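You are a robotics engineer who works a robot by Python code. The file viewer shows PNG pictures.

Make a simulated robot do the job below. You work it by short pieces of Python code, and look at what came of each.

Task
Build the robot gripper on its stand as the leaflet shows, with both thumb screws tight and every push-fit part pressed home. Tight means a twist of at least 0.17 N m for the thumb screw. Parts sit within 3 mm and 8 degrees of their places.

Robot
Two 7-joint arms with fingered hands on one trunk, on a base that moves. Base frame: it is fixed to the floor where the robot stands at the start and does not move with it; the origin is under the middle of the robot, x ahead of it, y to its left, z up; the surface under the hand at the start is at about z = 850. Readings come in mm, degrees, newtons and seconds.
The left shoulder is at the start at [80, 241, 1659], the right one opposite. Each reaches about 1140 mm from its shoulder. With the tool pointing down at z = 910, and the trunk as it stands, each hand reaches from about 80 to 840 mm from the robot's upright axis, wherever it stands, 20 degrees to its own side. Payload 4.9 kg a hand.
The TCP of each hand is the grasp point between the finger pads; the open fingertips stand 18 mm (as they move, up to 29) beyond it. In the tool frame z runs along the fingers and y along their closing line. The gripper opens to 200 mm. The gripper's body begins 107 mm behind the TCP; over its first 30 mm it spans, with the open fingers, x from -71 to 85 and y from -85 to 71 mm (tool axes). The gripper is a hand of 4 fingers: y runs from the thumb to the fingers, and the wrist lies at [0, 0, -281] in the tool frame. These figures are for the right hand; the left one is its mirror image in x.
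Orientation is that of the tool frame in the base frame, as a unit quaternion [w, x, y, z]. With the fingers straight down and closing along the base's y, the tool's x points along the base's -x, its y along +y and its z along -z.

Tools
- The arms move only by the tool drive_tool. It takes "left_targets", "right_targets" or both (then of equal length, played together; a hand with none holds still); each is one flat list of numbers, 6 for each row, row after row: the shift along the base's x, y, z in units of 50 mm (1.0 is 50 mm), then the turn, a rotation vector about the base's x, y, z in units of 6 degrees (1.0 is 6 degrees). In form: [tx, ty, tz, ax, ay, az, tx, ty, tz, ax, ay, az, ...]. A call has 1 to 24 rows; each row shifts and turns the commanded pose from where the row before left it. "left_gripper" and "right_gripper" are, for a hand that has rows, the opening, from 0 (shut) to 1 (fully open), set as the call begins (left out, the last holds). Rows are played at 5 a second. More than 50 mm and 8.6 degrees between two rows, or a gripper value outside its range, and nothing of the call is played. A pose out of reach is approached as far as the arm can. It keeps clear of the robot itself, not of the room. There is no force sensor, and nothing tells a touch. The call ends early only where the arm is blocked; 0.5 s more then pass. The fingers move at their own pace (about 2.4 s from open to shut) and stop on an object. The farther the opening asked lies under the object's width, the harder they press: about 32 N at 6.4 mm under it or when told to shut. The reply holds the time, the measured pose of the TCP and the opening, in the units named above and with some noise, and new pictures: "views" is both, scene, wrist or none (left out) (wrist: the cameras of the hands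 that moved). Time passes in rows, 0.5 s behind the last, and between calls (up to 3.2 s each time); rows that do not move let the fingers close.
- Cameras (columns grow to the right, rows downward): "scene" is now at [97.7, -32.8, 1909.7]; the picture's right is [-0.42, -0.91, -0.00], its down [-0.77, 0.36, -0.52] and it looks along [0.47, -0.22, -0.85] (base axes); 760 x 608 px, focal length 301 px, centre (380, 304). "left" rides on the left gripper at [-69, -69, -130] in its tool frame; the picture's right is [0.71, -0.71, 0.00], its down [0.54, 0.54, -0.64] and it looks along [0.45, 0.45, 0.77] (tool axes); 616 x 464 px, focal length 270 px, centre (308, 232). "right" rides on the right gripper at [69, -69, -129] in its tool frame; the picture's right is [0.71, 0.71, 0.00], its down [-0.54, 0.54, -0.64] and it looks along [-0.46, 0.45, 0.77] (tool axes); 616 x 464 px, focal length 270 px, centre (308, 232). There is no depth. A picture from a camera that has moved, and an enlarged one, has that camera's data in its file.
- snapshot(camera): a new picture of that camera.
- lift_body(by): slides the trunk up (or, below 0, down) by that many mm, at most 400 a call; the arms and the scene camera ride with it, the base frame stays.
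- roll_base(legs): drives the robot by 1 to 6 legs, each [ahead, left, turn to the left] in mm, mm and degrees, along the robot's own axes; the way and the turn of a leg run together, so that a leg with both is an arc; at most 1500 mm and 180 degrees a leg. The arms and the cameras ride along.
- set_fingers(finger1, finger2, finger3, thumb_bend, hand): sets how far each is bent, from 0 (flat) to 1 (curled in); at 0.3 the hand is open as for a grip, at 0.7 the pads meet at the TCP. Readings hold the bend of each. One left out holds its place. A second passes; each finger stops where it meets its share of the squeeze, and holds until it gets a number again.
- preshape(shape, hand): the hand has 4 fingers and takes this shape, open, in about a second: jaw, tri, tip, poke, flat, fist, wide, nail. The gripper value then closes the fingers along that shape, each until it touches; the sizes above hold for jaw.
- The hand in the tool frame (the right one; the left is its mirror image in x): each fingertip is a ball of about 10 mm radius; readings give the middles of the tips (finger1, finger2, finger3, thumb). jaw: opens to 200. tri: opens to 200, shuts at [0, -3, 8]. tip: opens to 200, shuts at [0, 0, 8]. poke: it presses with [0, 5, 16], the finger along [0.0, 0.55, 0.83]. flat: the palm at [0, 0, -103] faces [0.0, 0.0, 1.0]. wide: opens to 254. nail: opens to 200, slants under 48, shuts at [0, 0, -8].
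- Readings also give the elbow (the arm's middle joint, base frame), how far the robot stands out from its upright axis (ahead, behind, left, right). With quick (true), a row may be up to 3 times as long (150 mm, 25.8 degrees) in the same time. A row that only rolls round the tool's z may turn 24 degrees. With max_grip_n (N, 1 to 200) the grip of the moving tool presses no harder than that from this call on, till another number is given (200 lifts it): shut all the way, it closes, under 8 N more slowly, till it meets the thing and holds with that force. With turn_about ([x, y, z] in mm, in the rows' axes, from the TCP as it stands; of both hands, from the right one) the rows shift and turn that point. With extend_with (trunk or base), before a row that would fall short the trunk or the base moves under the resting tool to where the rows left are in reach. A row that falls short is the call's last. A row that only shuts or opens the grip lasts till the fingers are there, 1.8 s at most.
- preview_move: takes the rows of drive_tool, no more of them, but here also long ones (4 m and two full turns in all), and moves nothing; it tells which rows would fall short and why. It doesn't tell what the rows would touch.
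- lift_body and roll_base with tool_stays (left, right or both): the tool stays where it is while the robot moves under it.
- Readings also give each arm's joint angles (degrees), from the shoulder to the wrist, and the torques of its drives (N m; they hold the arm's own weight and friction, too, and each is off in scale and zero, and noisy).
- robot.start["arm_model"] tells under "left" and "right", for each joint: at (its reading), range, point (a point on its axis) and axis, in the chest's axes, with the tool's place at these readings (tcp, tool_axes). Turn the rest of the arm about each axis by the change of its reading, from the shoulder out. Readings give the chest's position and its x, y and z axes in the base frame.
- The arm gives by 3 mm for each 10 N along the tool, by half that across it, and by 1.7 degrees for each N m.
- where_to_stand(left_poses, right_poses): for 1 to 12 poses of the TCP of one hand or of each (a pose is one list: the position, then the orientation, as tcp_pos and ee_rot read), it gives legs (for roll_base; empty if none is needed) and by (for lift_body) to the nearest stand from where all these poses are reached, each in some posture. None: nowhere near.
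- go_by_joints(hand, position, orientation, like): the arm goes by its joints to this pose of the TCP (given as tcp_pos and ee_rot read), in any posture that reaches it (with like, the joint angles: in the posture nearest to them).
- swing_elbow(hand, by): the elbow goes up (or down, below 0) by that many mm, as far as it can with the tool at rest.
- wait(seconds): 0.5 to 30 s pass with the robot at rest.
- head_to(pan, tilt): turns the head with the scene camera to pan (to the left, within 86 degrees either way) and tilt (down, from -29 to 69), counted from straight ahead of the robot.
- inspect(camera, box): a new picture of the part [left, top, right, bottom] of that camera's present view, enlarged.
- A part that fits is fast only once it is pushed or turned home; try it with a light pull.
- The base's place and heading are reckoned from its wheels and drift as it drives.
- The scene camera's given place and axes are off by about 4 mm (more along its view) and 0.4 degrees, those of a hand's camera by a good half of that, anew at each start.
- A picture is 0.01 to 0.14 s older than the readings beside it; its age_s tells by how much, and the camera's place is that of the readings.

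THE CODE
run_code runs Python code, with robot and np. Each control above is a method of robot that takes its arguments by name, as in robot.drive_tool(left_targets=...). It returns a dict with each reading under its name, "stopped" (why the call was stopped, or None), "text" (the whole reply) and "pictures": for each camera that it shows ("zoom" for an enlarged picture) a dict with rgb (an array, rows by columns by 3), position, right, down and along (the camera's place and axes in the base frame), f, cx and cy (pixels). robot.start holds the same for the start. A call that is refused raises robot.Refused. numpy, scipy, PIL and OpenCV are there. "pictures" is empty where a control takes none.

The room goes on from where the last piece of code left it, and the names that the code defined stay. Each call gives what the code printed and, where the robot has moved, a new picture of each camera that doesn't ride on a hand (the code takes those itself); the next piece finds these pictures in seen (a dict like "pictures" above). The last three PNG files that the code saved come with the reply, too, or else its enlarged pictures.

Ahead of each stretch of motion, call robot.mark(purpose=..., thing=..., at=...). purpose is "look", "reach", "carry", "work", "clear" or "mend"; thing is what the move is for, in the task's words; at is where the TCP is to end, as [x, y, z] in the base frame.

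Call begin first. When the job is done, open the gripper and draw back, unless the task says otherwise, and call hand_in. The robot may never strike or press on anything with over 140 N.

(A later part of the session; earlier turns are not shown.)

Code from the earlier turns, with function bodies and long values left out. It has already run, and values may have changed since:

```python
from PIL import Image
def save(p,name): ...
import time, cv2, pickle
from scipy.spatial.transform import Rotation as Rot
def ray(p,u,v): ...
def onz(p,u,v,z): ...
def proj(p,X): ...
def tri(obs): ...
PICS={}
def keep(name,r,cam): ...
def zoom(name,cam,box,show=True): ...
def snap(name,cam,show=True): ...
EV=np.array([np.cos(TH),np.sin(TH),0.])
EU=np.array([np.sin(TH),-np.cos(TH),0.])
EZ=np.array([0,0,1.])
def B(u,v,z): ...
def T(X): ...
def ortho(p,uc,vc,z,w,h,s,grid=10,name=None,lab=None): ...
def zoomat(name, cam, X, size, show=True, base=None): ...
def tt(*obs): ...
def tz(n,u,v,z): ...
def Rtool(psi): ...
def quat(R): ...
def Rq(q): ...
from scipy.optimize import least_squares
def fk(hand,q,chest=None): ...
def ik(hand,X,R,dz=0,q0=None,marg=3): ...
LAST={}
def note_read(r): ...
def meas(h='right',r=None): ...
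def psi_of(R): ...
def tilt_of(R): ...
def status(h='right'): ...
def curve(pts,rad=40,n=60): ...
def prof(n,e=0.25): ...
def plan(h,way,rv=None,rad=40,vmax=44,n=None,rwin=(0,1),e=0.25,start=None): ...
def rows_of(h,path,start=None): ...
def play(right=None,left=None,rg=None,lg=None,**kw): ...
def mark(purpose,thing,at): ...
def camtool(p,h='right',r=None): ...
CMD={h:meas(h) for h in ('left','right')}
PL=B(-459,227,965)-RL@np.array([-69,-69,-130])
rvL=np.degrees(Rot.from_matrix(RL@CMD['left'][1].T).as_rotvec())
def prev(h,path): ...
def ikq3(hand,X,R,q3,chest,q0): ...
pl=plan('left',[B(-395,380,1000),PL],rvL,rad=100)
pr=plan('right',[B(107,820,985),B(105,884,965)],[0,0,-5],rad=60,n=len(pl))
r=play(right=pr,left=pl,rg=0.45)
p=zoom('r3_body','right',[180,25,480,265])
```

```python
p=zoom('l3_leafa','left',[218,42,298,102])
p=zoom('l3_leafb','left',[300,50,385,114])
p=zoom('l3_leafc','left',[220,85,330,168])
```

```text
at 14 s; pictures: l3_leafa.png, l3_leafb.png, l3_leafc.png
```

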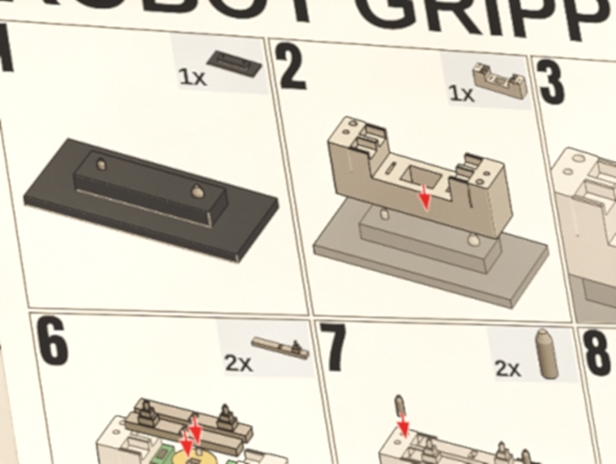

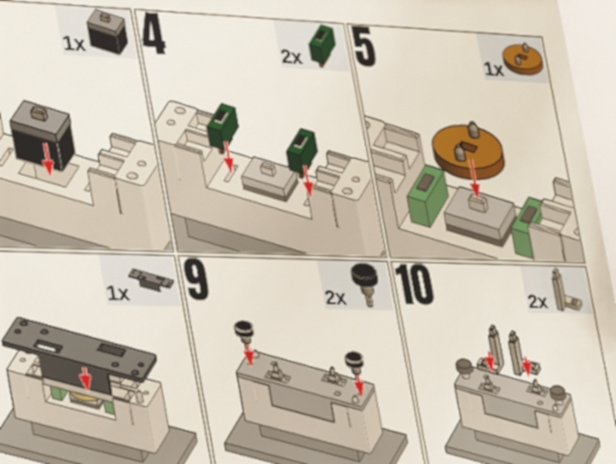

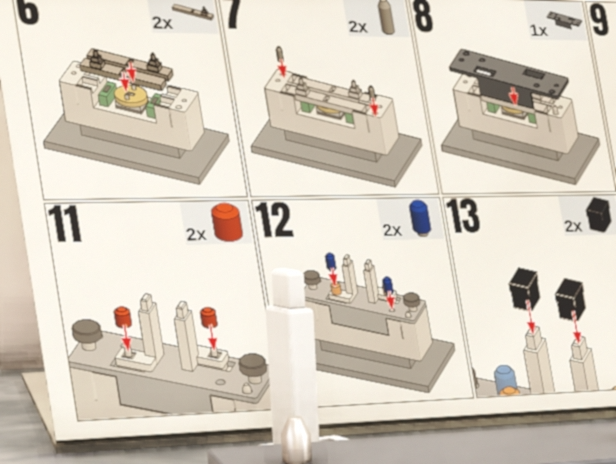

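```python
LIB2=r'''
def campert(p,d):
    q=dict(p); R=Rot.from_rotvec(np.radians(d[3:6])).as_matrix()
    q['position']=p['position']+d[:3]
    for k in('right','down','along'): q[k]=R@p[k]
    return q
def place(pts,pose):
    """object points (x,y,z) -> base; pose=(u,v,z,yaw[,rx,ry]) in the table frame"""
    pts=np.asarray(pts,float); R=Rot.from_euler('z',pose[3],degrees=True).as_matrix()
    if len(pose)>4: R=R@Rot.from_euler('xy',pose[4:6],degrees=True).as_matrix()
    q=pts@R.T+np.array(pose[:3]); return q[...,0:1]*EU+q[...,1:2]*EV+q[...,2:3]*EZ
def camkey(p): return (p['cam'],)+tuple(np.round(p['position'],1))
def bundle(obs,par,fixed=(),sig=None,pix=1.5,prior=None,verbose=True):
    """obs: list of (picname,u,v,fn(P)->base point)"""
    sig=sig or {}; names=[k for k in par if k not in fixed]; cams=[]
    for o in obs:
        k=camkey(PICS[o[0]])
        if k not in cams: cams.append(k)
    SG={'scene':(4,.4),'left':(2.5,.3),'right':(1.2,.15)}; SG.update(sig)
    def un(x):
        P=dict(par); P.update(zip(names,x)); return P,x[len(names):].reshape(-1,6)
    def f(x):
        P,D=un(x); r=[]
        for n,u,v,fn in obs:
            p=PICS[n]; r+=list((proj(campert(p,D[cams.index(camkey(p))]),fn(P))-[u,v])/pix)
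        for k,d in zip(cams,D): r+=list(d[:3]/SG[k[0]][0])+list(d[3:]/SG[k[0]][1])
        for k,(m,s) in (prior or {}).items(): r.append((P[k]-m)/s)
        return np.array(r)
    s=least_squares(f,np.r_[[par[k] for k in names],np.zeros(6*len(cams))],loss='soft_l1',f_scale=2); P,D=un(s.x)
    sd=np.sqrt(np.diag(np.linalg.pinv(s.jac.T@s.jac)))
    if verbose:
        print(', '.join('%s=%.2f(%.2f)'%(k,P[k],sd[i]) for i,k in enumerate(names)))
        res=s.fun[:2*len(obs)].reshape(-1,2)*pix; print('rms px %.2f'%np.sqrt((res**2).mean()),[(obs[i][:3],res[i].round(1)) for i in range(len(obs)) if np.linalg.norm(res[i])>3.5])
        for k,d in zip(cams,D): print('  ',k[0],T(np.array(k[1:])).round(0),T(d[:3]).round(2),T(d[3:]).round(2))
    return P,dict(zip(cams,D))
'''
open('lib2.py','w').write(LIB2); exec(LIB2)
def bp(fx): return lambda P: place(fx(P),(P['u'],P['v'],P['z'],P['yaw']))
# housing frame: +x = near end (-v), +y = +u side (label on -y)
sm=lambda s:bp(lambda P:(s*P['sx'],0,P['H'])); bg=lambda s:bp(lambda P:(s*P['bx'],-s*P['by'],P['H']))
pk=lambda a,b:bp(lambda P:(a*P['px'],b*P['py'],P['F']))
sl=lambda s,a,b:bp(lambda P:(s*P['lx']+a*P['lw'],b*P['ly'],P['F']))
obs=[('r3_body',431,140,sm(1)),('r3_body',460,186,bg(1)),('r3_body',133,407,sm(-1)),('r3_body',98,383,bg(-1)),
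('r3_body',262,205,pk(1,1)),('r3_body',313,256,pk(1,-1)),('r3_body',252,308,pk(-1,-1)),('r3_body',201,264,pk(-1,1)),
('r3_body',292,184,sl(1,-1,1)),('r3_body',333,228,sl(1,-1,-1)),('r3_body',182,294,sl(-1,-1,1)),('r3_body',188,289,sl(-1,1,1)),('r3_body',228,322,sl(-1,1,-1)),('r3_body',221,328,sl(-1,-1,-1)),
('r2_body',356.5,231,sm(1)),('r2_body',400,266,bg(1)),('r2_body',225,309,pk(-1,-1)),('r2_body',157,267,pk(-1,1)),('r2_body',136,293,sl(-1,-1,1)),('r2_body',190,326,sl(-1,-1,-1)),
('r_body',382,292,sm(1)),('r_body',421,352,bg(1)),('r_body',156,363,pk(-1,-1)),('r_body',78,273,pk(-1,1)),
('s_body',389,438,sm(1)),('s_body',331,433,bg(1)),('s_body',380,67,sm(-1)),('s_body',435,71,bg(-1)),('s_body',330,263,pk(-1,-1)),('s_body',419,265,pk(-1,1)),('s_body',338,224,sl(-1,-1,-1)),('s_body',409,226,sl(-1,-1,1)),
('l3_body',333,207,bg(1)),('l3_body',385,206,sm(1)),
('l3_body',312,427,bp(lambda P:(P['L']-.9,-P['W']+.9,0))),('r3_body',369,19,bp(lambda P:(P['L']-.9,P['W']-.9,0))),('r2_body',350,31,bp(lambda P:(P['L']-.9,P['W']-.9,0))),('r2_body',462,127,bp(lambda P:(P['L']-.9,-P['W']+.9,0))),
('r3_body',503,178,bp(lambda P:(P['L']-.9,-P['W']+.9,P['H']))),('r3_body',69,386,bp(lambda P:(-P['L']+.9,P['W']-.9,P['H']))),('r3_body',165,449,bp(lambda P:(-P['L']+.9,-P['W']+.9,P['H']))),
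('r3_body',232,358,bp(lambda P:(-P['U'],-P['W'],P['F']))),('r2_body',210,355,bp(lambda P:(-P['U'],-P['W'],P['F']))),('r3_body',395,268,bp(lambda P:(P['U'],-P['W'],P['H']))),
]
par=dict(u=105,v=885,z=850,yaw=-90,H=66,F=34,sx=78,bx=77,by=19,px=18,py=15,lx=33,lw=2,ly=12,L=90,W=28,U=43)
PB,DB=bundle(obs,par)
```

```text
u=104.94(0.98), v=888.44(1.29), z=845.33(1.56), yaw=-90.27(0.15), H=68.45(0.55), F=35.19(0.70), sx=79.00(0.44), bx=77.81(0.43), by=19.20(0.27), px=18.48(0.31), py=15.43(0.18), lx=34.13(0.34), lw=1.84(0.27), ly=12.29(0.21), L=90.44(0.60), W=27.81(0.26), U=45.17(0.51)
rms px 0.95 [(('l3_body', 333, 207), array([3.5, 0.6])), (('l3_body', 312, 427), array([-5.4, -0.4]))]
   right [ 173.  817. 1094.] [ 0.22 -0.22 -0.76] [-0.05 -0.06  0.05]
   right [ 214.  640. 1114.] [ 0.17 -0.21  0.29] [ 0.03  0.03 -0.04]
   right [ 277.  530. 1309.] [-0.62  0.7   0.58] [0.1  0.12 0.  ]
   scene [ -15.  102. 1910.] [ 1.21 -1.41 -0.09] [-0.06 -0.04  0.03]
   left [-459.  225.  968.] [ 0.41 -0.42 -0.53] [ 0.24  0.4  -0.22]
at 14 s; pictures: none, as the robot has not moved
```

```python
p=zoom('l3_hand','left',[375,20,495,130])
p=zoom('r3_cover','right',[70,0,300,173])
print([tz('r3',*q,z) for q in [(288,12),(95,108)] for z in (880,885)])
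```

```text
[array([178.1, 827. , 880. ]), array([178. , 826.8, 885. ]), array([242.5, 969.4, 880. ]), array([240.9, 965.8, 885. ])]
at 14 s; pictures: l3_hand.png, r3_cover.png
```

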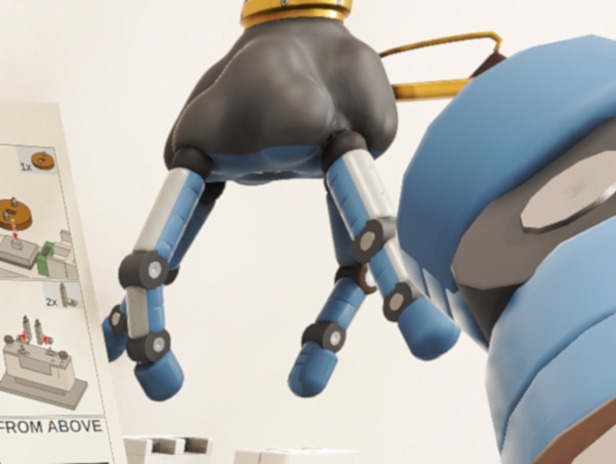

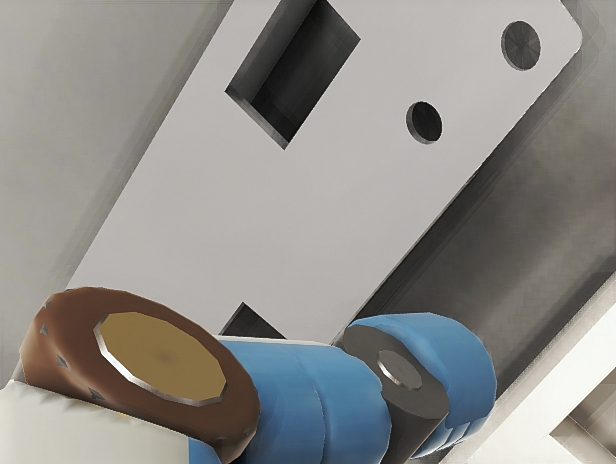

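```python
def goto(u,v,z,psi=None,via=(),h='right',rg=None,rad=40,vmax=44,rwin=(0,1),n=None,e=0.25,dpsi=None,hold=0,go=True,**kw):
    p0,R0=CMD[h]
    if dpsi is None:
        dpsi=0 if psi is None else (psi-psi_of(R0)+180)%360-180
    path=plan(h,[B(*w) for w in via]+[B(u,v,z)],[0,0,dpsi],rad=rad,vmax=vmax,rwin=rwin,n=n,e=e)
    path+= [path[-1]]*hold
    if not go: return path
    r=play(**{h:path,('rg' if h=='right' else 'lg'):rg},**kw); return r
def grip(g,h='right',n=1,**kw):
    return play(**{h:[CMD[h]]*n,('rg' if h=='right' else 'lg'):g},**kw)
mark('reach','housing',(105,888,877))
goto(105.3,888.3,877,179.7,rg=0.35,vmax=22); status()
p=snap('r4','right')
```

```text
right t=15.5 T [106.2 888.9 876.8] psi 179.93 tilt [-0.08 -0.14] | cmd [105.3 888.3 877. ] psi 179.70 err [ 0.9  0.6 -0.2] gap 70.4 stop None
   tips [[144.7, 0.6, -12.3], [-0.1, 43.8, 8.0], [-145.4, -0.3, -12.4], [-0.4, -45.0, 7.7]] q [10.1, 39.0, 26.8, 44.9, -16.6, -81.1, -91.7] tau [-0.46, 30.49, -2.25, 10.83, -0.13, -0.19, -0.02]
at 15 s; pictures: scene, r4.png
```

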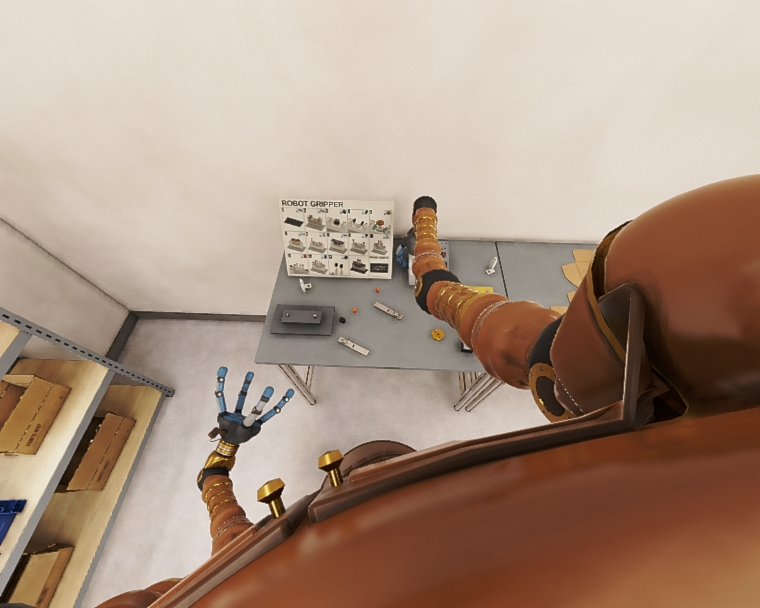

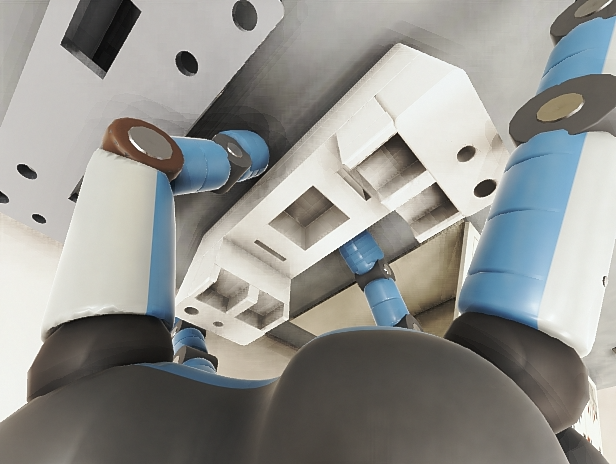

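```python
LIB3=r'''
from scipy.ndimage import map_coordinates, gaussian_filter, gaussian_filter1d
def seg(a,b,n=12,t0=0.08,t1=0.92):
    a=np.asarray(a,float);b=np.asarray(b,float); t=np.linspace(t0,t1,n)[:,None]; return a+(b-a)*t
def circ(c,r,n=24,a0=0,a1=360):
    a=np.radians(np.linspace(a0,a1,n,endpoint=(a1-a0)<360)); return np.stack([c[0]+r*np.cos(a),c[1]+r*np.sin(a),c[2]+0*a],1)
def rect(cx,cy,z,hx,hy,n=8,sides='xXyY',t0=.12,t1=.88):
    d={'X':((hx,-hy),(hx,hy)),'Y':((hx,hy),(-hx,hy)),'x':((-hx,hy),(-hx,-hy)),'y':((-hx,-hy),(hx,-hy))}
    return [seg((cx+d[s][0][0],cy+d[s][0][1],z),(cx+d[s][1][0],cy+d[s][1][1],z),n,t0,t1) for s in sides]
def smooth_img(p):
    if '_g' not in p: p['_g']=[gaussian_filter(p['rgb'][...,k].astype(np.float32),0.7) for k in range(3)]
    return p['_g']
def normals(q):
    t=np.gradient(q,axis=0); t/=np.linalg.norm(t,axis=1)[:,None]+1e-9; return np.stack([-t[:,1],t[:,0]],1),t
def find_edges(p,q,w,thr=4):
    n,t=normals(q); s=np.arange(-w-1,w+1.01,0.25); G=smooth_img(p); H,W=G[0].shape
    g2=0
    for k in range(3):
        pr=0
        for a in(-1.5,0,1.5):
            xy=q[:,None,:]+n[:,None,:]*s[None,:,None]+t[:,None,:]*a-0.5
            pr=pr+map_coordinates(G[k],[xy[...,1],xy[...,0]],order=1,mode='nearest')/3
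        g2=g2+(gaussian_filter1d(pr,2.0,axis=1,order=1)*4)**2/3
    g=np.sqrt(g2); sc=g*np.exp(-0.5*(s/(w*0.9))**2)
    pk=np.zeros_like(g,bool); pk[:,1:-1]=(g[:,1:-1]>=g[:,:-2])&(g[:,1:-1]>=g[:,2:]); sc=np.where(pk&(abs(s)<=w),sc,0)
    i=sc.argmax(1); ar=np.arange(len(q))
    ok=(sc[ar,i]>0)&(g[ar,i]>thr)&(q[:,0]>3)&(q[:,0]<W-3)&(q[:,1]>3)&(q[:,1]<H-3)
    if 'mask' in p: ok&=p['mask'][np.clip(q[:,1].astype(int),0,H-1),np.clip(q[:,0].astype(int),0,W-1)]
    return q+n*s[i][:,None],n,ok
def camof(name,P):
    p=PICS[name]; g=p.get('grp')
    if g and g+'_x' in P: return campert(p,np.array([P[g+'_'+k] for k in ('x','y','z','a','b','c')]))
    return p
def campar(g): return {g+'_'+k:0. for k in 'xyzabc'}
def camprior(g,sp=1.2,sa=.15): return {g+'_'+k:(0,sp if k in 'xyz' else sa) for k in 'xyzabc'}
def fit(views,par,free,prior=None,ws=(8,5,3,2.5),pts=(),verbose=True,thr=4):
    """views: list of (picname, fn(P,cam)->list of curves (base frame)); pts: (picname,u,v,fn(P)->point,sigma)"""
    P=dict(par); free=list(free); prior={k:v for k,v in (prior or {}).items() if k in free}
    for w in ws:
        E=[]
        for n,fn in views:
            c=camof(n,P); e=[find_edges(PICS[n],proj(c,cv),w,thr) for cv in fn(P,c)]
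            E.append([np.concatenate([x[k] for x in e]) for k in range(3)])
        def f(x):
            Q=dict(P); Q.update(zip(free,x)); r=[]
            for (n,fn),(m,nn,ok) in zip(views,E):
                c=camof(n,Q); q=proj(c,np.concatenate(fn(Q,c))); r.append((((q-m)*nn).sum(1))[ok])
            for n,u,v,fn,sg in pts: r.append((proj(camof(n,Q),fn(Q))-[u,v])/sg)
            r=np.concatenate(r); cs=max(w/3,.8); r=np.sign(r)*cs*np.sqrt(np.log1p((r/cs)**2))
            return np.r_[r,[(Q[k]-m)/s for k,(m,s) in prior.items()]]
        s=least_squares(f,[P[k] for k in free],diff_step=None,x_scale=1.0,max_nfev=15); P.update(zip(free,[float(a) for a in s.x]))
    sd=np.sqrt(np.diag(np.linalg.pinv(s.jac.T@s.jac)))
    info=[]
    for (n,fn),(m,nn,ok) in zip(views,E):
        c=camof(n,P); q=proj(c,np.concatenate(fn(P,c))); r=((q-m)*nn).sum(1)[ok]; info.append('%s %d/%d med %.2f'%(n,ok.sum(),len(ok),np.median(abs(r)) if len(r) else -1))
    if verbose: print(', '.join('%s=%.2f(%.2f)'%(k,P[k],sd[i]) for i,k in enumerate(free))); print('   ',info)
    return P
def draw(name,fn,P,out=None,box=None,sc=1.5,dots=True):
    p=PICS[name]; c=camof(name,P); im=p['rgb']; x0=y0=0
    if box: x0,y0=box[:2]; im=im[box[1]:box[3],box[0]:box[2]]
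    im=cv2.resize(im,None,fx=sc,fy=sc,interpolation=cv2.INTER_CUBIC)
    for cv in fn(P,c):
        q=(proj(c,cv)-[x0,y0])*sc-0.5
        for a in q:
            if np.all(np.abs(a)<1e4): cv2.circle(im,(int(a[0]*16),int(a[1]*16)),16,(255,0,0),-1,cv2.LINE_AA,4)
    if out: Image.fromarray(im).save(out+'.png')
    return im
def side(ims,out):
    H=max(i.shape[0] for i in ims); Image.fromarray(np.hstack([np.pad(i,((0,H-i.shape[0]),(0,4),(0,0))) for i in ims])).save(out+'.png')
def grp(g,*names):
    for n in names: PICS[n]['grp']=g
'''
open('lib3.py','w').write(LIB3); exec(LIB3)
p=zoom('r4a','right',[170,160,400,333]); p=zoom('r4b','right',[310,60,520,240]); p=zoom('r4c','right',[0,0,300,226],show=False)
p=zoom('l4','left',[385,100,465,160])
```

```text
at 15 s; pictures: r4a.png, r4b.png, l4.png
```

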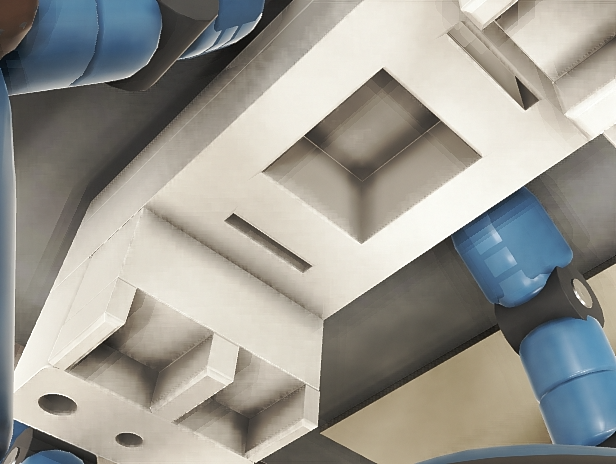

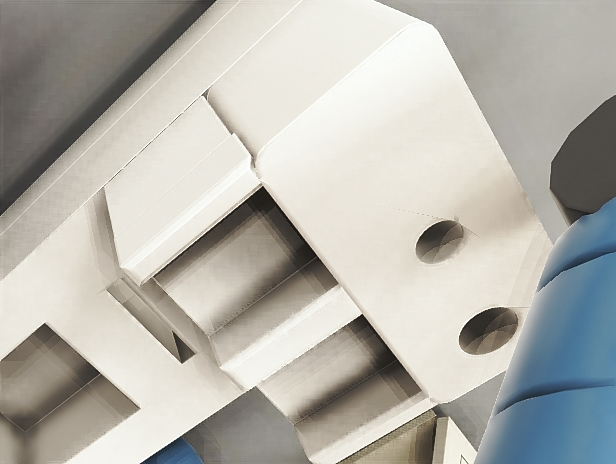

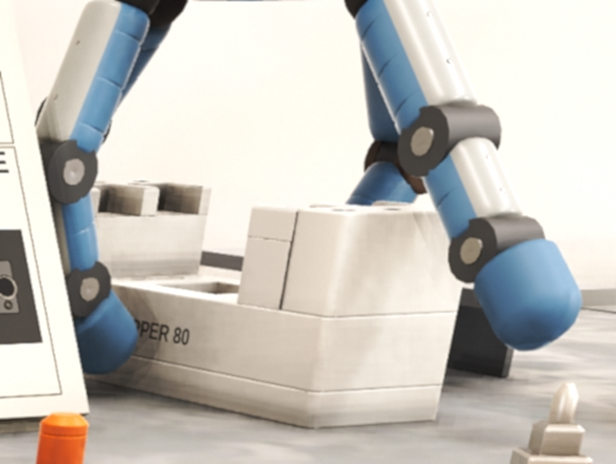

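```python
def Hc(P,which):
    d={}
    for s,n in((1,'p'),(-1,'m')):
        d['sm'+n]=[circ((s*P['sx'],0,P['H']),P['sr'],20)]
        d['bg'+n]=[circ((s*P['bx'],-s*P['by'],P['H']),P['br'],20)]
        d['sl'+n]=rect(s*P['lx'],0,P['F'],P['lw'],P['ly'],8,'xX')+rect(s*P['lx'],0,P['F'],P['lw'],P['ly'],3,'yY',.25,.75)
        d['end'+n]=[seg((s*P['L'],-23,P['H']),(s*P['L'],23,P['H']),12)]
        d['bend'+n]=[seg((s*P['L'],-23,0),(s*P['L'],23,0),12)]
    d['pk']=rect(0,0,P['F'],P['px'],P['py'],10)
    d['fl-']=[seg((-42,-P['W'],P['F']),(42,-P['W'],P['F']),16)]
    d['fl+']=[seg((-42,P['W'],P['F']),(42,P['W'],P['F']),16)]
    d['bot+']=[seg((-85,P['W'],0),(85,P['W'],0),24)]
    d['bot-']=[seg((-85,-P['W'],0),(85,-P['W'],0),24)]
    return [c for k in which.split() for c in d[k]]
def pose_of(P,pre=''): return [P[pre+k] for k in('u','v','z','yaw','rx','ry')]
def HV(which,pre=''): return lambda P,c:[place(cv,pose_of(P,pre)) for cv in Hc(P,which)]
grp('g4','r4a','r4b','r4','r4c'); grp('g3','r3_body','r3','r3_cover'); grp('g2','r2_body','r2','r2_tray','r2_sl'); grp('g0','r_body','r0','r_stand','r0a','r0b','r0c')
P=dict(PB,rx=0,ry=0,sr=3.2,br=4.2); pri={}
for g in('g4','g3','g2','g0'): P.update(campar(g)); pri.update(camprior(g))
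# first register the newest view by clicked points
obs4=obs+[('r4a',386,67,pk(1,1)),('r4a',483,155,pk(1,-1)),('r4a',361,243,pk(-1,-1)),('r4a',261,172,pk(-1,1)),('r4a',57,404,bg(-1)),('r4a',129,440,sm(-1)),('r4b',441,241,sm(1)),('r4b',488,331,bg(1))]
PB,DB=bundle(obs4,PB); P.update(PB)
for g,n in(('g4','r4a'),('g3','r3_body'),('g2','r2_body'),('g0','r_body')):
    P.update(zip([g+'_'+k for k in 'xyzabc'],DB[camkey(PICS[n])]))
views=[('r4a',HV('smm bgm pk slm fl-')),('r4b',HV('smp bgp')),('r3_body',HV('smp bgp smm bgm pk slm slp fl- endp endm')),('r2_body',HV('smp bgp slm endp fl-')),('r_body',HV('smp bgp'))]
P=fit(views,P,['u','v','z','yaw','F','sx','bx','by','px','py','lx','lw','ly','L','W','sr','br']+list(pri),prior=pri,ws=(4,3,2))
side([draw('r4a',views[0][1],P,sc=1),draw('r3_body',views[2][1],P,sc=1)],'o')
```

```text
u=105.41(0.80), v=888.36(0.98), z=845.67(1.20), yaw=-90.34(0.12), H=68.44(0.54), F=35.46(0.61), sx=78.91(0.38), bx=77.74(0.38), by=19.13(0.21), px=18.60(0.18), py=15.32(0.14), lx=34.04(0.30), lw=1.82(0.25), ly=12.27(0.21), L=90.27(0.53), W=27.78(0.25), U=45.05(0.48)
rms px 0.93 [(('l3_body', 333, 207), array([3.7, 0.7])), (('l3_body', 312, 427), array([-5.5, -0.5]))]
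   right [ 173.  817. 1094.] [ 0.5  -0.21 -0.65] [-0.05 -0.07  0.02]
   right [ 214.  640. 1114.] [ 0.41 -0.21  0.46] [ 0.07  0.03 -0.06]
   right [ 277.  530. 1309.] [-0.48  0.6   0.63] [ 0.13  0.1  -0.01]
   scene [ -15.  102. 1910.] [ 1.2  -1.08 -0.7 ] [-0.04 -0.03 -0.02]
   left [-459.  225.  968.] [ 0.51 -0.41 -0.45] [ 0.26  0.39 -0.24]
   right [ 174.  821. 1006.] [-0.67  0.03 -0.27] [-0.03 -0.01  0.06]
u=105.46(0.85), v=888.42(1.12), z=845.76(1.18), yaw=-90.39(0.10), F=35.79(0.24), sx=78.84(0.50), bx=77.88(0.50), by=19.01(0.12), px=18.37(0.13), py=15.41(0.11), lx=33.97(0.23), lw=1.68(0.06), ly=12.26(0.11), L=90.03(0.57), W=28.14(0.19), sr=3.08(0.03), br=4.08(0.03), g4_x=0.04(0.81), g4_y=0.72(0.71), g4_z=-0.32(0.82), g4_a=-0.02(0.10), g4_b=-0.06(0.08), g4_c=-0.01(0.10), g3_x=-0.51(0.81), g3_y=-0.32(0.74), g3_z=-0.84(0.77), g3_a=-0.09(0.11), g3_b=0.07(0.12), g3_c=0.01(0.10), g2_x=-0.35(0.92), g2_y=-0.45(0.79), g2_z=0.37(0.89), g2_a=-0.08(0.12), g2_b=-0.08(0.10), g2_c=-0.02(0.10), g0_x=0.82(1.04), g0_y=0.04(0.94), g0_z=0.79(1.07), g0_a=0.01(0.12), g0_b=-0.17(0.11), g0_c=-0.00(0.13)
    ['r4a 118/118 med 0.03', 'r4b 40/40 med 0.27', 'r3_body 204/204 med 0.22', 'r2_body 87/90 med 0.22', 'r_body 40/40 med 0.01']
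at 15 s; pictures: o.png
```

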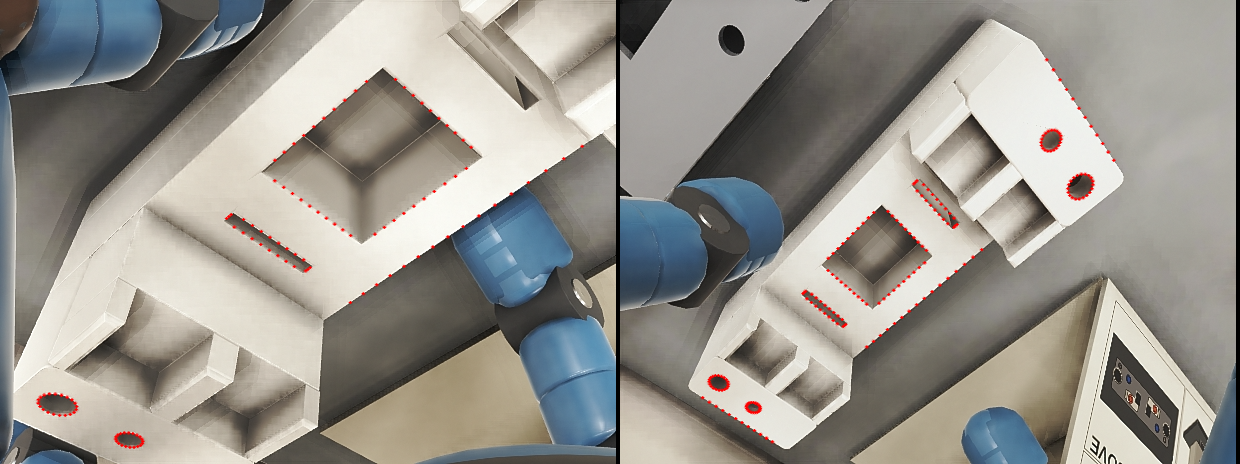

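```python
HM={k:P[k] for k in 'H F sx bx by px py lx lw ly L W sr br U'.split()}
HM.update(sx=79,bx=78,by=19,px=18.4,py=15.4,lx=34,lw=1.7,ly=12.3,L=90,W=28,H=68.5,F=35.8); P4=dict(P)
def leafclear(path,extra=()):
    pts=np.array([[146,0,-12,12],[-146,0,-12,12],[0,70,-50,14],[0,-70,-50,14],[69,-69,-129,25],[0,0,-135,75]]+[list(e) for e in extra],float); best=1e9
    nrm=np.array([0,-np.cos(np.radians(33)),np.sin(np.radians(33))]); up=np.array([0,np.sin(np.radians(33)),np.cos(np.radians(33))])
    for p_,R_ in path:
        X=T(pts[:,:3]@R_.T+p_)-[0,819,846]
        a=X@up; d=X@nrm; da=np.maximum(0,np.maximum(-a,a-305)); du=np.maximum(0,np.maximum(X[:,0]-10,-415-X[:,0]))
        best=min(best,(np.sqrt(da**2+du**2+np.maximum(d,0)**2)-pts[:,3]).min())
    return round(best,1)
r=grip(0.0); status()
p=zoom('r5a','right',[170,160,400,333],show=False); p=zoom('r5b','right',[310,60,520,240],show=False)
path=goto(-315,622,1046,dpsi=90.3,via=[(105.3,888,960),(95,690,1015)],rad=[45,110],rwin=(0.35,1),go=False)
print(len(path),leafclear(path,[(90,28,30,2),(-90,28,30,2),(-90,-28,30,2),(-90,28,-38,2)]),prev('right',path))
```

```text
right t=17.8 T [105.4 888.3 877.3] psi 179.93 tilt [-0.08 -0.14] | cmd [105.3 888.3 877. ] psi 179.70 err [ 0.1 -0.   0.3] gap 53.0 stop None
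   tips [[124.3, 0.1, 2.4], [0.4, 36.4, 7.0], [-125.6, 0.4, 2.1], [0.2, -33.8, 7.4]] q [10.0, 39.0, 26.8, 44.9, -16.6, -81.0, -91.7] tau [0.48, 33.0, -2.95, 11.68, -0.32, -0.13, 0.03]
19 11.3 every row is in reach
at 18 s; pictures: scene, 087_zoom.png, 088_zoom.png
```

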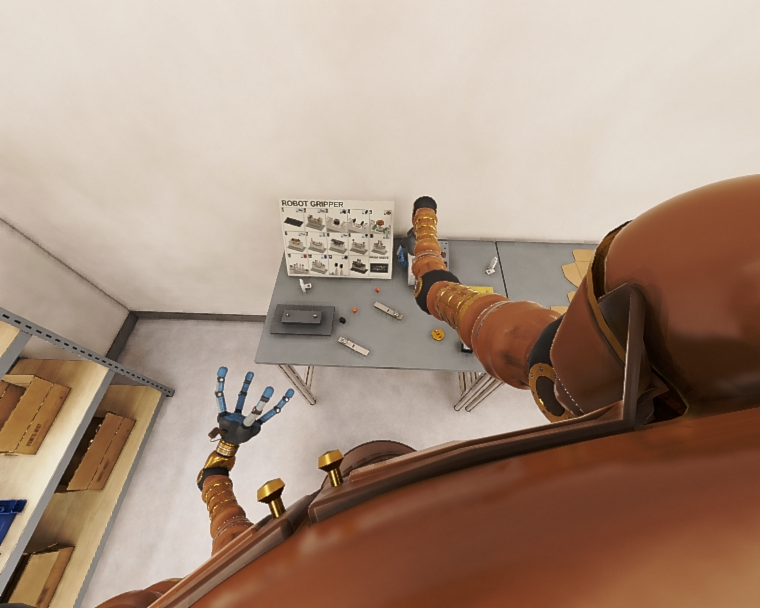

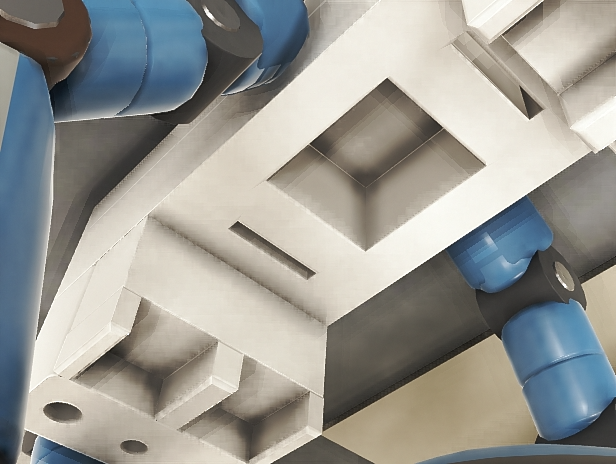

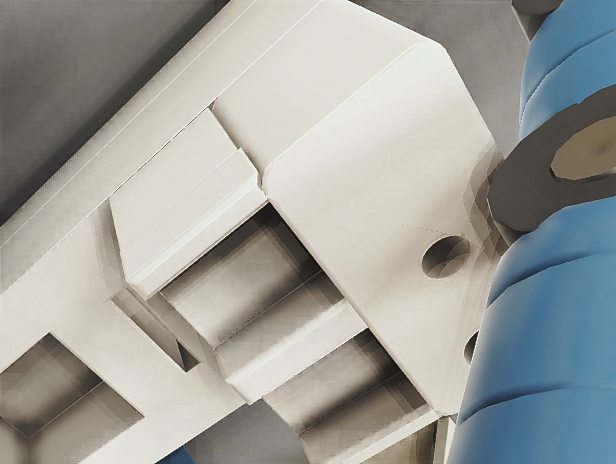

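```python
print(LAST['right_bend'])
p=zoom('l5','left',[385,100,465,160])
P=dict(HM,u=105.4,v=888.4,z=845.8,yaw=-90.4,rx=0,ry=0)
def guess(pairs,par,free,prior=None):
    free=list(free); prior={k:v for k,v in (prior or {}).items() if k in free}
    def f(x):
        Q=dict(par); Q.update(zip(free,x)); return np.r_[np.concatenate([proj(camof(n,Q),fn(Q))-[u,v] for n,u,v,fn in pairs]),[(Q[k]-m)/s for k,(m,s) in prior.items()]]
    s=least_squares(f,[par[k] for k in free]); Q=dict(par); Q.update(zip(free,map(float,s.x)))
    print('guess',{k:round(Q[k],2) for k in free},'rms %.2f'%np.sqrt((s.fun[:2*len(pairs)]**2).mean())); return Q
def op(x,pre=''): return lambda P: place(x,pose_of(P,pre))
POSE=['u','v','z','yaw','rx','ry']
P=guess([('r5a',388,77,op((18.4,15.4,35.8))),('r5a',486,164,op((18.4,-15.4,35.8))),('r5a',365,250,op((-18.4,-15.4,35.8))),('r5a',266,180,op((-18.4,15.4,35.8))),('r5a',62,411,op((-78,19,68.5))),('r5a',134,446,op((-79,0,68.5))),('r5b',446,257,op((79,0,68.5)))],P,POSE)
P=fit([('r5a',HV('smm bgm pk slm fl-')),('r5b',HV('smp'))],P,POSE,ws=(4,3,2))
def incam(name,P,pre=''):
    p=PICS[name]; Rc=np.stack([p['right'],p['down'],p['along']],1); ps=pose_of(P,pre)
    o=place((0,0,0),ps); Ro=(place(np.eye(3),ps)-o).T
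    return Rc.T@(o-p['position']),Rc.T@Ro
RCT=np.array([[.7071,-.5411,-.4548],[.7071,.5411,.4548],[0,-.6433,.7657]]); PCT=np.array([67.7,-68.7,-127.4])
def intool(name,P,pre=''):
    t,R=incam(name,P,pre); return RCT@t+PCT,RCT@R
for n,Q in(('r4a',dict(P4,**{k:P4[k] for k in POSE})),('r5a',P)):
    t,R=intool(n,Q); print(t.round(2),R.round(4).tolist())
```

```text
[0.2, 0.6, 0.19, 0.6]
guess {'u': 105.22, 'v': 889.18, 'z': 845.08, 'yaw': -90.56, 'rx': 0.18, 'ry': -0.15} rms 0.44
u=105.10(0.12), v=889.05(0.14), z=845.54(0.16), yaw=-90.29(0.11), rx=-0.04(0.08), ry=-0.35(0.14)
    ['r5a 118/118 med 0.24', 'r5b 20/20 med 0.26']
[-1.000e-02  3.000e-01  3.294e+01] [[0.9999, 0.0043, 0.0012], [0.0046, -0.9998, -0.0009], [0.0011, 0.0007, -1.0001]]
[-0.43  1.35 31.68] [[0.9998, 0.002, -0.0049], [0.0023, -0.9999, 0.0002], [-0.0051, -0.0004, -1.0]]
at 18 s; pictures: l5.png
```

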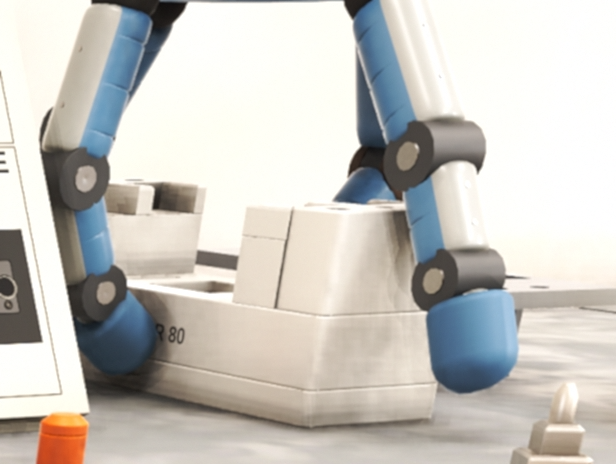

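```python
mark('carry','housing',(-315,622,1046))
path=goto(-315,622,1046,dpsi=90.3,via=[(109,888,960),(100,690,1015)],rad=[45,110],rwin=(0.35,1),go=False,vmax=40)
r=play(right=path); status(); print(LAST['right_bend'])
p=snap('r6','right'); p=zoom('l6','left',[240,50,380,155])
```

```text
right t=23.1 T [-316.3  619.6 1047.1] psi 269.67 tilt [ 0.1  -0.06] | cmd [-315.  622. 1046.] psi 270.00 err [-1.3 -2.4  1.1] gap 53.2 stop None
   tips [[115.1, 0.3, 6.2], [0.4, 36.4, 7.0], [-121.2, -0.3, 4.2], [0.2, -33.8, 7.4]] q [-36.7, 31.3, 23.2, 81.3, -12.5, -110.0, -140.5] tau [-0.23, 29.16, -2.71, 12.76, -0.1, -0.12, -0.07]
[0.26, 0.6, 0.22, 0.6]
at 23 s; pictures: scene, r6.png, l6.png
```

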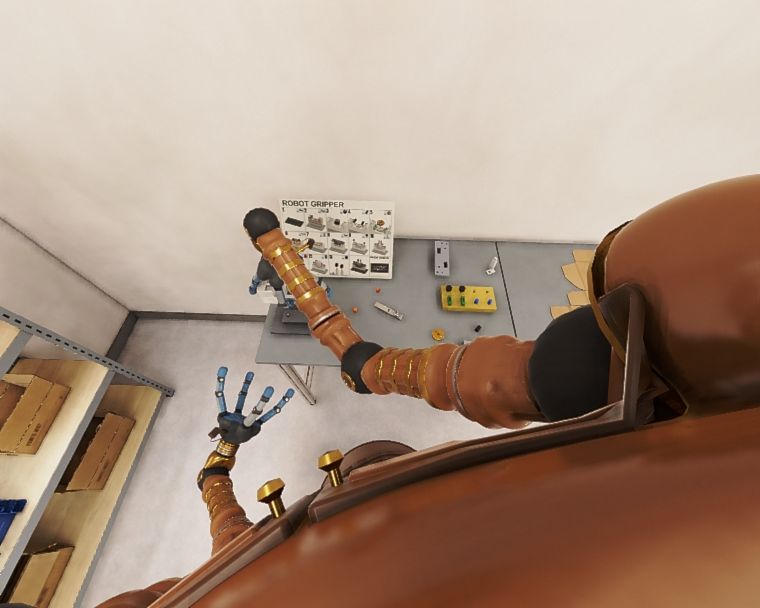

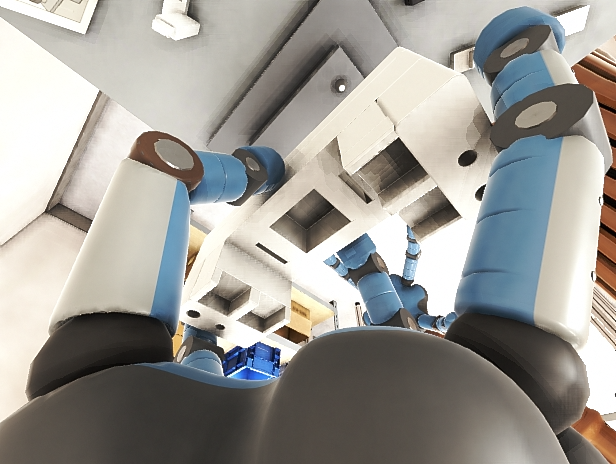

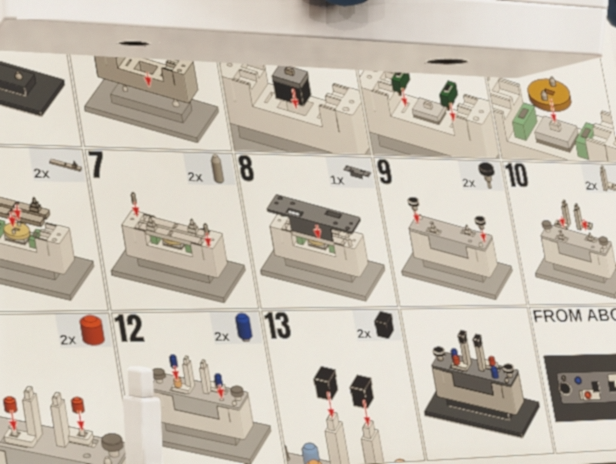

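```python
p=zoom('r6a','right',[170,160,400,333],show=False); p=zoom('r6b','right',[310,60,520,240],show=False)
p=zoom('r6s','right',[200,0,420,165]); p=zoom('r6f','right',[130,0,230,75],show=False)
p=zoom('l6b','left',[215,0,395,135]); p=zoom('l6s','left',[225,110,395,238])
p=zoom('s6_right','scene',[425,230,510,298],show=False); p=zoom('s6_tray','scene',[425,280,510,358],show=False)
```

```text
at 23 s; pictures: r6s.png, l6b.png, l6s.png
```

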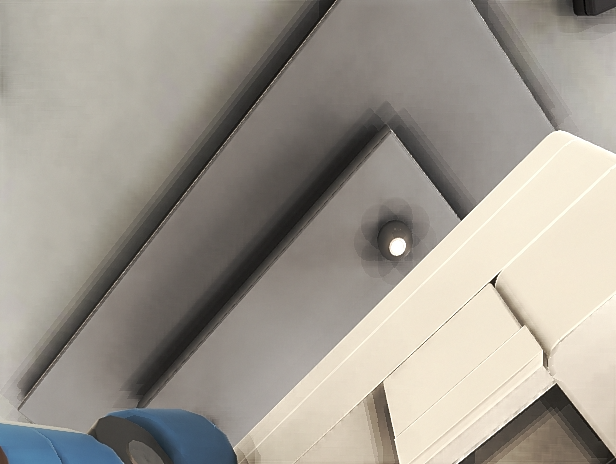

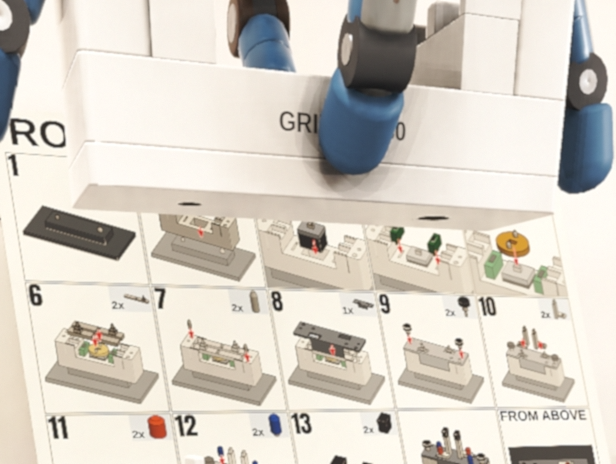

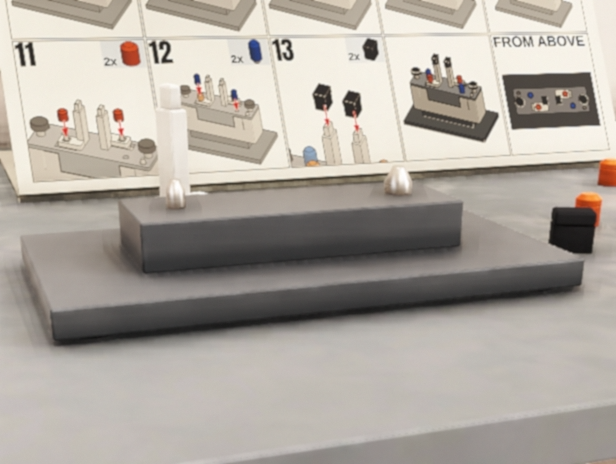

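```python
def sp(fx): return lambda P: place(fx(P),(P['Su'],P['Sv'],P['Sz'],P['Syaw']))
pl_=lambda a,b,top=1:sp(lambda P:(a*P['PL'],b*P['PW'],P['PT']*top-P['RH']))
ri=lambda a,b,top=1:sp(lambda P:(a*P['RL'],b*P['RW'],0 if top else P['PT']-P['RH']))
pin=lambda a:sp(lambda P:(a*P['PX'],0,P['PH']))
hp=lambda fx:(lambda P:place(fx(P) if callable(fx) else fx,pose_of(P)))
obsS=[('l6s',51,312,pl_(-1,-1)),('l6s',55,343,pl_(-1,-1,0)),('l6s',584,260,pl_(1,-1)),('l6s',580,286,pl_(1,-1,0)),('l6s',20,235,pl_(-1,1)),
('l3_stand',77,236,ri(-1,-1)),('l3_stand',572,199,ri(1,-1)),('l3_stand',41,200,ri(-1,1)),('l3_stand',80,308,ri(-1,-1,0)),('l3_stand',569,268,ri(1,-1,0)),('l3_stand',128,166,pin(-1)),('l3_stand',473,145,pin(1)),
('r6s',391,129,ri(1,1)),('r6s',397,246,pin(1)),('r6s',19,411,pl_(-1,1)),
('r_stand',329,190,ri(1,-1)),('r_stand',208,213,ri(1,1)),('r_stand',392,383,ri(-1,-1)),('r_stand',288,401,ri(-1,1)),('r_stand',390,68,pl_(1,-1)),('r_stand',474,378,pl_(-1,-1)),('r_stand',96,130,pl_(1,1)),('r_stand',229,420,pl_(-1,1)),('r_stand',281,256,pin(1)),('r_stand',332,391,pin(-1)),
('l_stand',134,68,pin(-1)),('l_stand',464,28,ri(1,-1)),('l_stand',136,156,ri(-1,-1)),('l_stand',62,7,ri(-1,1)),('l_stand',577,95,pl_(1,-1)),('l_stand',117,261,pl_(-1,-1)),
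('s_stand',419,315,pin(1)),('s_stand',476,398,ri(1,-1)),('s_stand',497,268,ri(1,1)),('s_stand',595,524,pl_(1,-1)),('s_stand',633,213,pl_(1,1))]
Q=dict(Su=-320,Sv=622,Sz=876,Syaw=0,PL=115,PW=60,PT=10,RH=30,RL=72,RW=25,PX=52,PH=12)
Q,DS=bundle(obsS,Q)
# held housing from the right camera
P=dict(HM,u=-315,v=621,z=1014,yaw=0,rx=0,ry=0)
p=PICS['r6a']; save(p,'a.png'); save(PICS['r6b'],'b.png')
```

```text
Su=-317.25(1.11), Sv=624.27(1.13), Sz=879.20(1.44), Syaw=-0.64(0.14), PL=110.10(0.38), PW=59.46(0.27), PT=11.60(0.57), RH=31.23(0.67), RL=69.98(0.29), RW=24.60(0.19), PX=50.02(0.31), PH=12.01(0.32)
rms px 1.12 [(('l3_stand', 80, 308), array([0.6, 4.4]))]
   left [-459.  225.  967.] [-0.55 -0.9  -0.45] [-0.23  0.01 -0.14]
   left [-459.  225.  968.] [-0.04 -2.05 -2.44] [-0.03 -0.11 -0.07]
   right [-247.  692. 1175.] [-0.14 -1.24  1.  ] [-0.09  0.03 -0.14]
   right [ 277.  530. 1309.] [-0.13  1.46  0.33] [ 0.23  0.17 -0.06]
   left [-260.  604. 1217.] [ 1.95  2.09 -1.96] [ 0.22 -0.09  0.28]
   scene [ -15.  102. 1910.] [-0.24  0.76 -2.63] [-0.05  0.06 -0.26]
at 23 s; pictures: a.png, b.png
```

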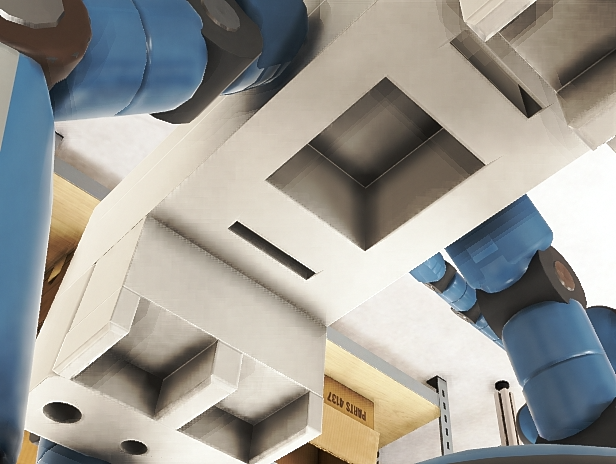

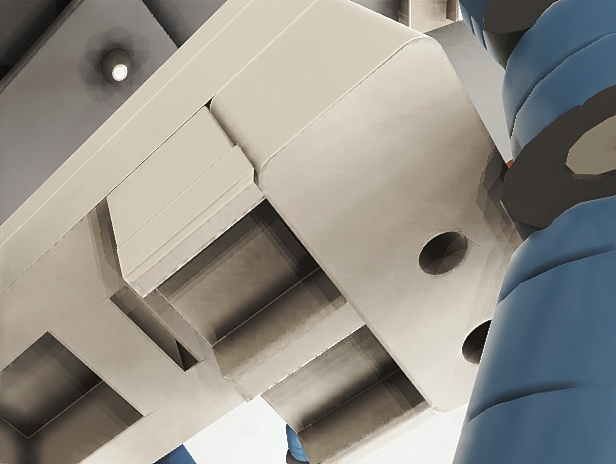

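```python
SM=dict(PL=110,PW=60,PT=12,RH=32,RL=70,RW=25,PX=50,PH=12)
def Sc(P,which):
    zt=P['PT']-P['RH']; a,b=P['RL'],P['RW']; A,Bw=P['PL'],P['PW']
    d={'rF':[seg((-a,-b,0),(a,-b,0),20)],'rB':[seg((-a,b,0),(a,b,0),20)],'rL':[seg((-a,-b,0),(-a,b,0),10)],'rR':[seg((a,-b,0),(a,b,0),10)],
       'rRb':[seg((a,0,0),(a,b,0),8)],'rFb':[seg((-a,-b,zt),(a,-b,zt),20)],
       'vFR':[seg((a,-b,0),(a,-b,zt),8)],'vBL':[seg((-a,b,0),(-a,b,zt),8)],
       'pF':[seg((-A,-Bw,zt),(A,-Bw,zt),24)],'pB':[seg((-A,Bw,zt),(A,Bw,zt),24)],'pL':[seg((-A,-Bw,zt),(-A,Bw,zt),12)],'pR':[seg((A,-Bw,zt),(A,Bw,zt),12)],
       'pvFR':[seg((A,-Bw,zt),(A,-Bw,-P['RH']),5,.2,.8)],'pvBL':[seg((-A,Bw,zt),(-A,Bw,-P['RH']),5,.2,.8)],
       'tipR':[circ((P['PX'],0,P['PH']),P.get('tr',2.7),12)]}
    return [c for k in which.split() for c in d[k]]
def SV(which): return lambda P,c:[place(cv,(P['Su'],P['Sv'],P['Sz'],P['Syaw'])) for cv in Sc(P,which)]
def under(P,c): return [place(cv,pose_of(P)) for cv in (circ((-50,0,0),P['ur1'],24),circ((50,0,0),P['ur2'],24),seg((-85,28,0),(85,28,0),20),seg((-85,-28,0),(-5,-28,0),10),seg((20,-28,0),(85,-28,0),10))]
P=dict(HM,**SM); P.update({k:Q[k] for k in('Su','Sv','Sz','Syaw')}); P.update(u=-315,v=621,z=1014,yaw=0,rx=0,ry=0,tr=2.7,ur1=4.2,ur2=6.2); P.update(campar('L'))
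grp('L','l6s','l6b','l6')
P=guess([('r6a',386,76,op((18.4,15.4,35.8))),('r6a',486,164,op((18.4,-15.4,35.8))),('r6a',364,250,op((-18.4,-15.4,35.8))),('r6a',265,180,op((-18.4,15.4,35.8))),('r6a',62,411,op((-78,19,68.5))),('r6a',134,447,op((-79,0,68.5))),('r6b',443,253,op((79,0,68.5)))],P,POSE)
P=fit([('r6a',HV('smm bgm pk slm fl-')),('r6b',HV('smp'))],P,POSE,ws=(4,3,2))
print(intool('r6a',P))
SP=['Su','Sv','Sz','Syaw']; LC=list(campar('L'))
P=guess([o for o in obsS if o[0] in('l6s','r6s')]+[('l6',133,43,op((-50,0,0))),('l6',447,61,op((50,0,0))),('l6s',176,180,pin(-1)),('l6s',398,167,pin(1)),('l6s',141,226,ri(-1,-1)),('l6s',463,202,ri(1,-1))],P,SP+LC,camprior('L',3,.3))
views=[('r6a',HV('smm bgm pk slm fl-')),('r6b',HV('smp')),('r6s',SV('rB rRb pB pR tipR')),('l6s',SV('rF rB rL vFR vBL pF pL pvFR pvBL')),('l6',under)]
P=fit(views,P,POSE+SP+LC+['tr','ur1','ur2'],camprior('L',3,.3),ws=(4,3,2))
side([draw('r6s',views[2][1],P,sc=1),draw('l6s',views[3][1],P,sc=1)],'o'); draw('l6',under,P,'o2',box=(0,0,616,120),sc=2); P6=dict(P)
```

```text
guess {'u': -315.16, 'v': 621.64, 'z': 1015.96, 'yaw': -0.3, 'rx': -0.29, 'ry': -0.19} rms 0.53
u=-315.10(0.15), v=621.61(0.12), z=1016.29(0.16), yaw=-0.13(0.12), rx=-0.34(0.08), ry=-0.31(0.15)
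    ['r6a 118/118 med 0.23', 'r6b 20/20 med 0.31']
(array([-0.47174649,  1.22710371, 31.62830026]), array([[ 0.99980533, -0.00339006, -0.00482455],
       [-0.00300664, -0.9997383 , -0.00406298],
       [-0.00494102,  0.00395068, -1.00001567]]))
guess {'Su': -316.67, 'Sv': 625.51, 'Sz': 878.58, 'Syaw': -0.11, 'L_x': -1.24, 'L_y': -1.31, 'L_z': -2.29, 'L_a': -0.05, 'L_b': 0.2, 'L_c': 0.12} rms 0.71
u=-315.32(0.07), v=621.43(0.09), z=1016.06(0.08), yaw=-0.28(0.06), rx=-0.37(0.07), ry=-0.10(0.06), Su=-316.68(0.07), Sv=625.10(0.07), Sz=878.84(0.16), Syaw=-0.12(0.08), L_x=0.58(0.77), L_y=0.12(0.70), L_z=-0.09(0.59), L_a=0.04(0.06), L_b=0.52(0.07), L_c=-0.13(0.13), tr=2.79(0.13), ur1=4.36(0.19), ur2=6.00(0.17)
    ['r6a 118/118 med 0.19', 'r6b 20/20 med 0.43', 'r6s 67/76 med 0.35', 'l6s 109/112 med 0.34', 'l6 76/88 med 0.27']
at 23 s; pictures: o.png, o2.png
```

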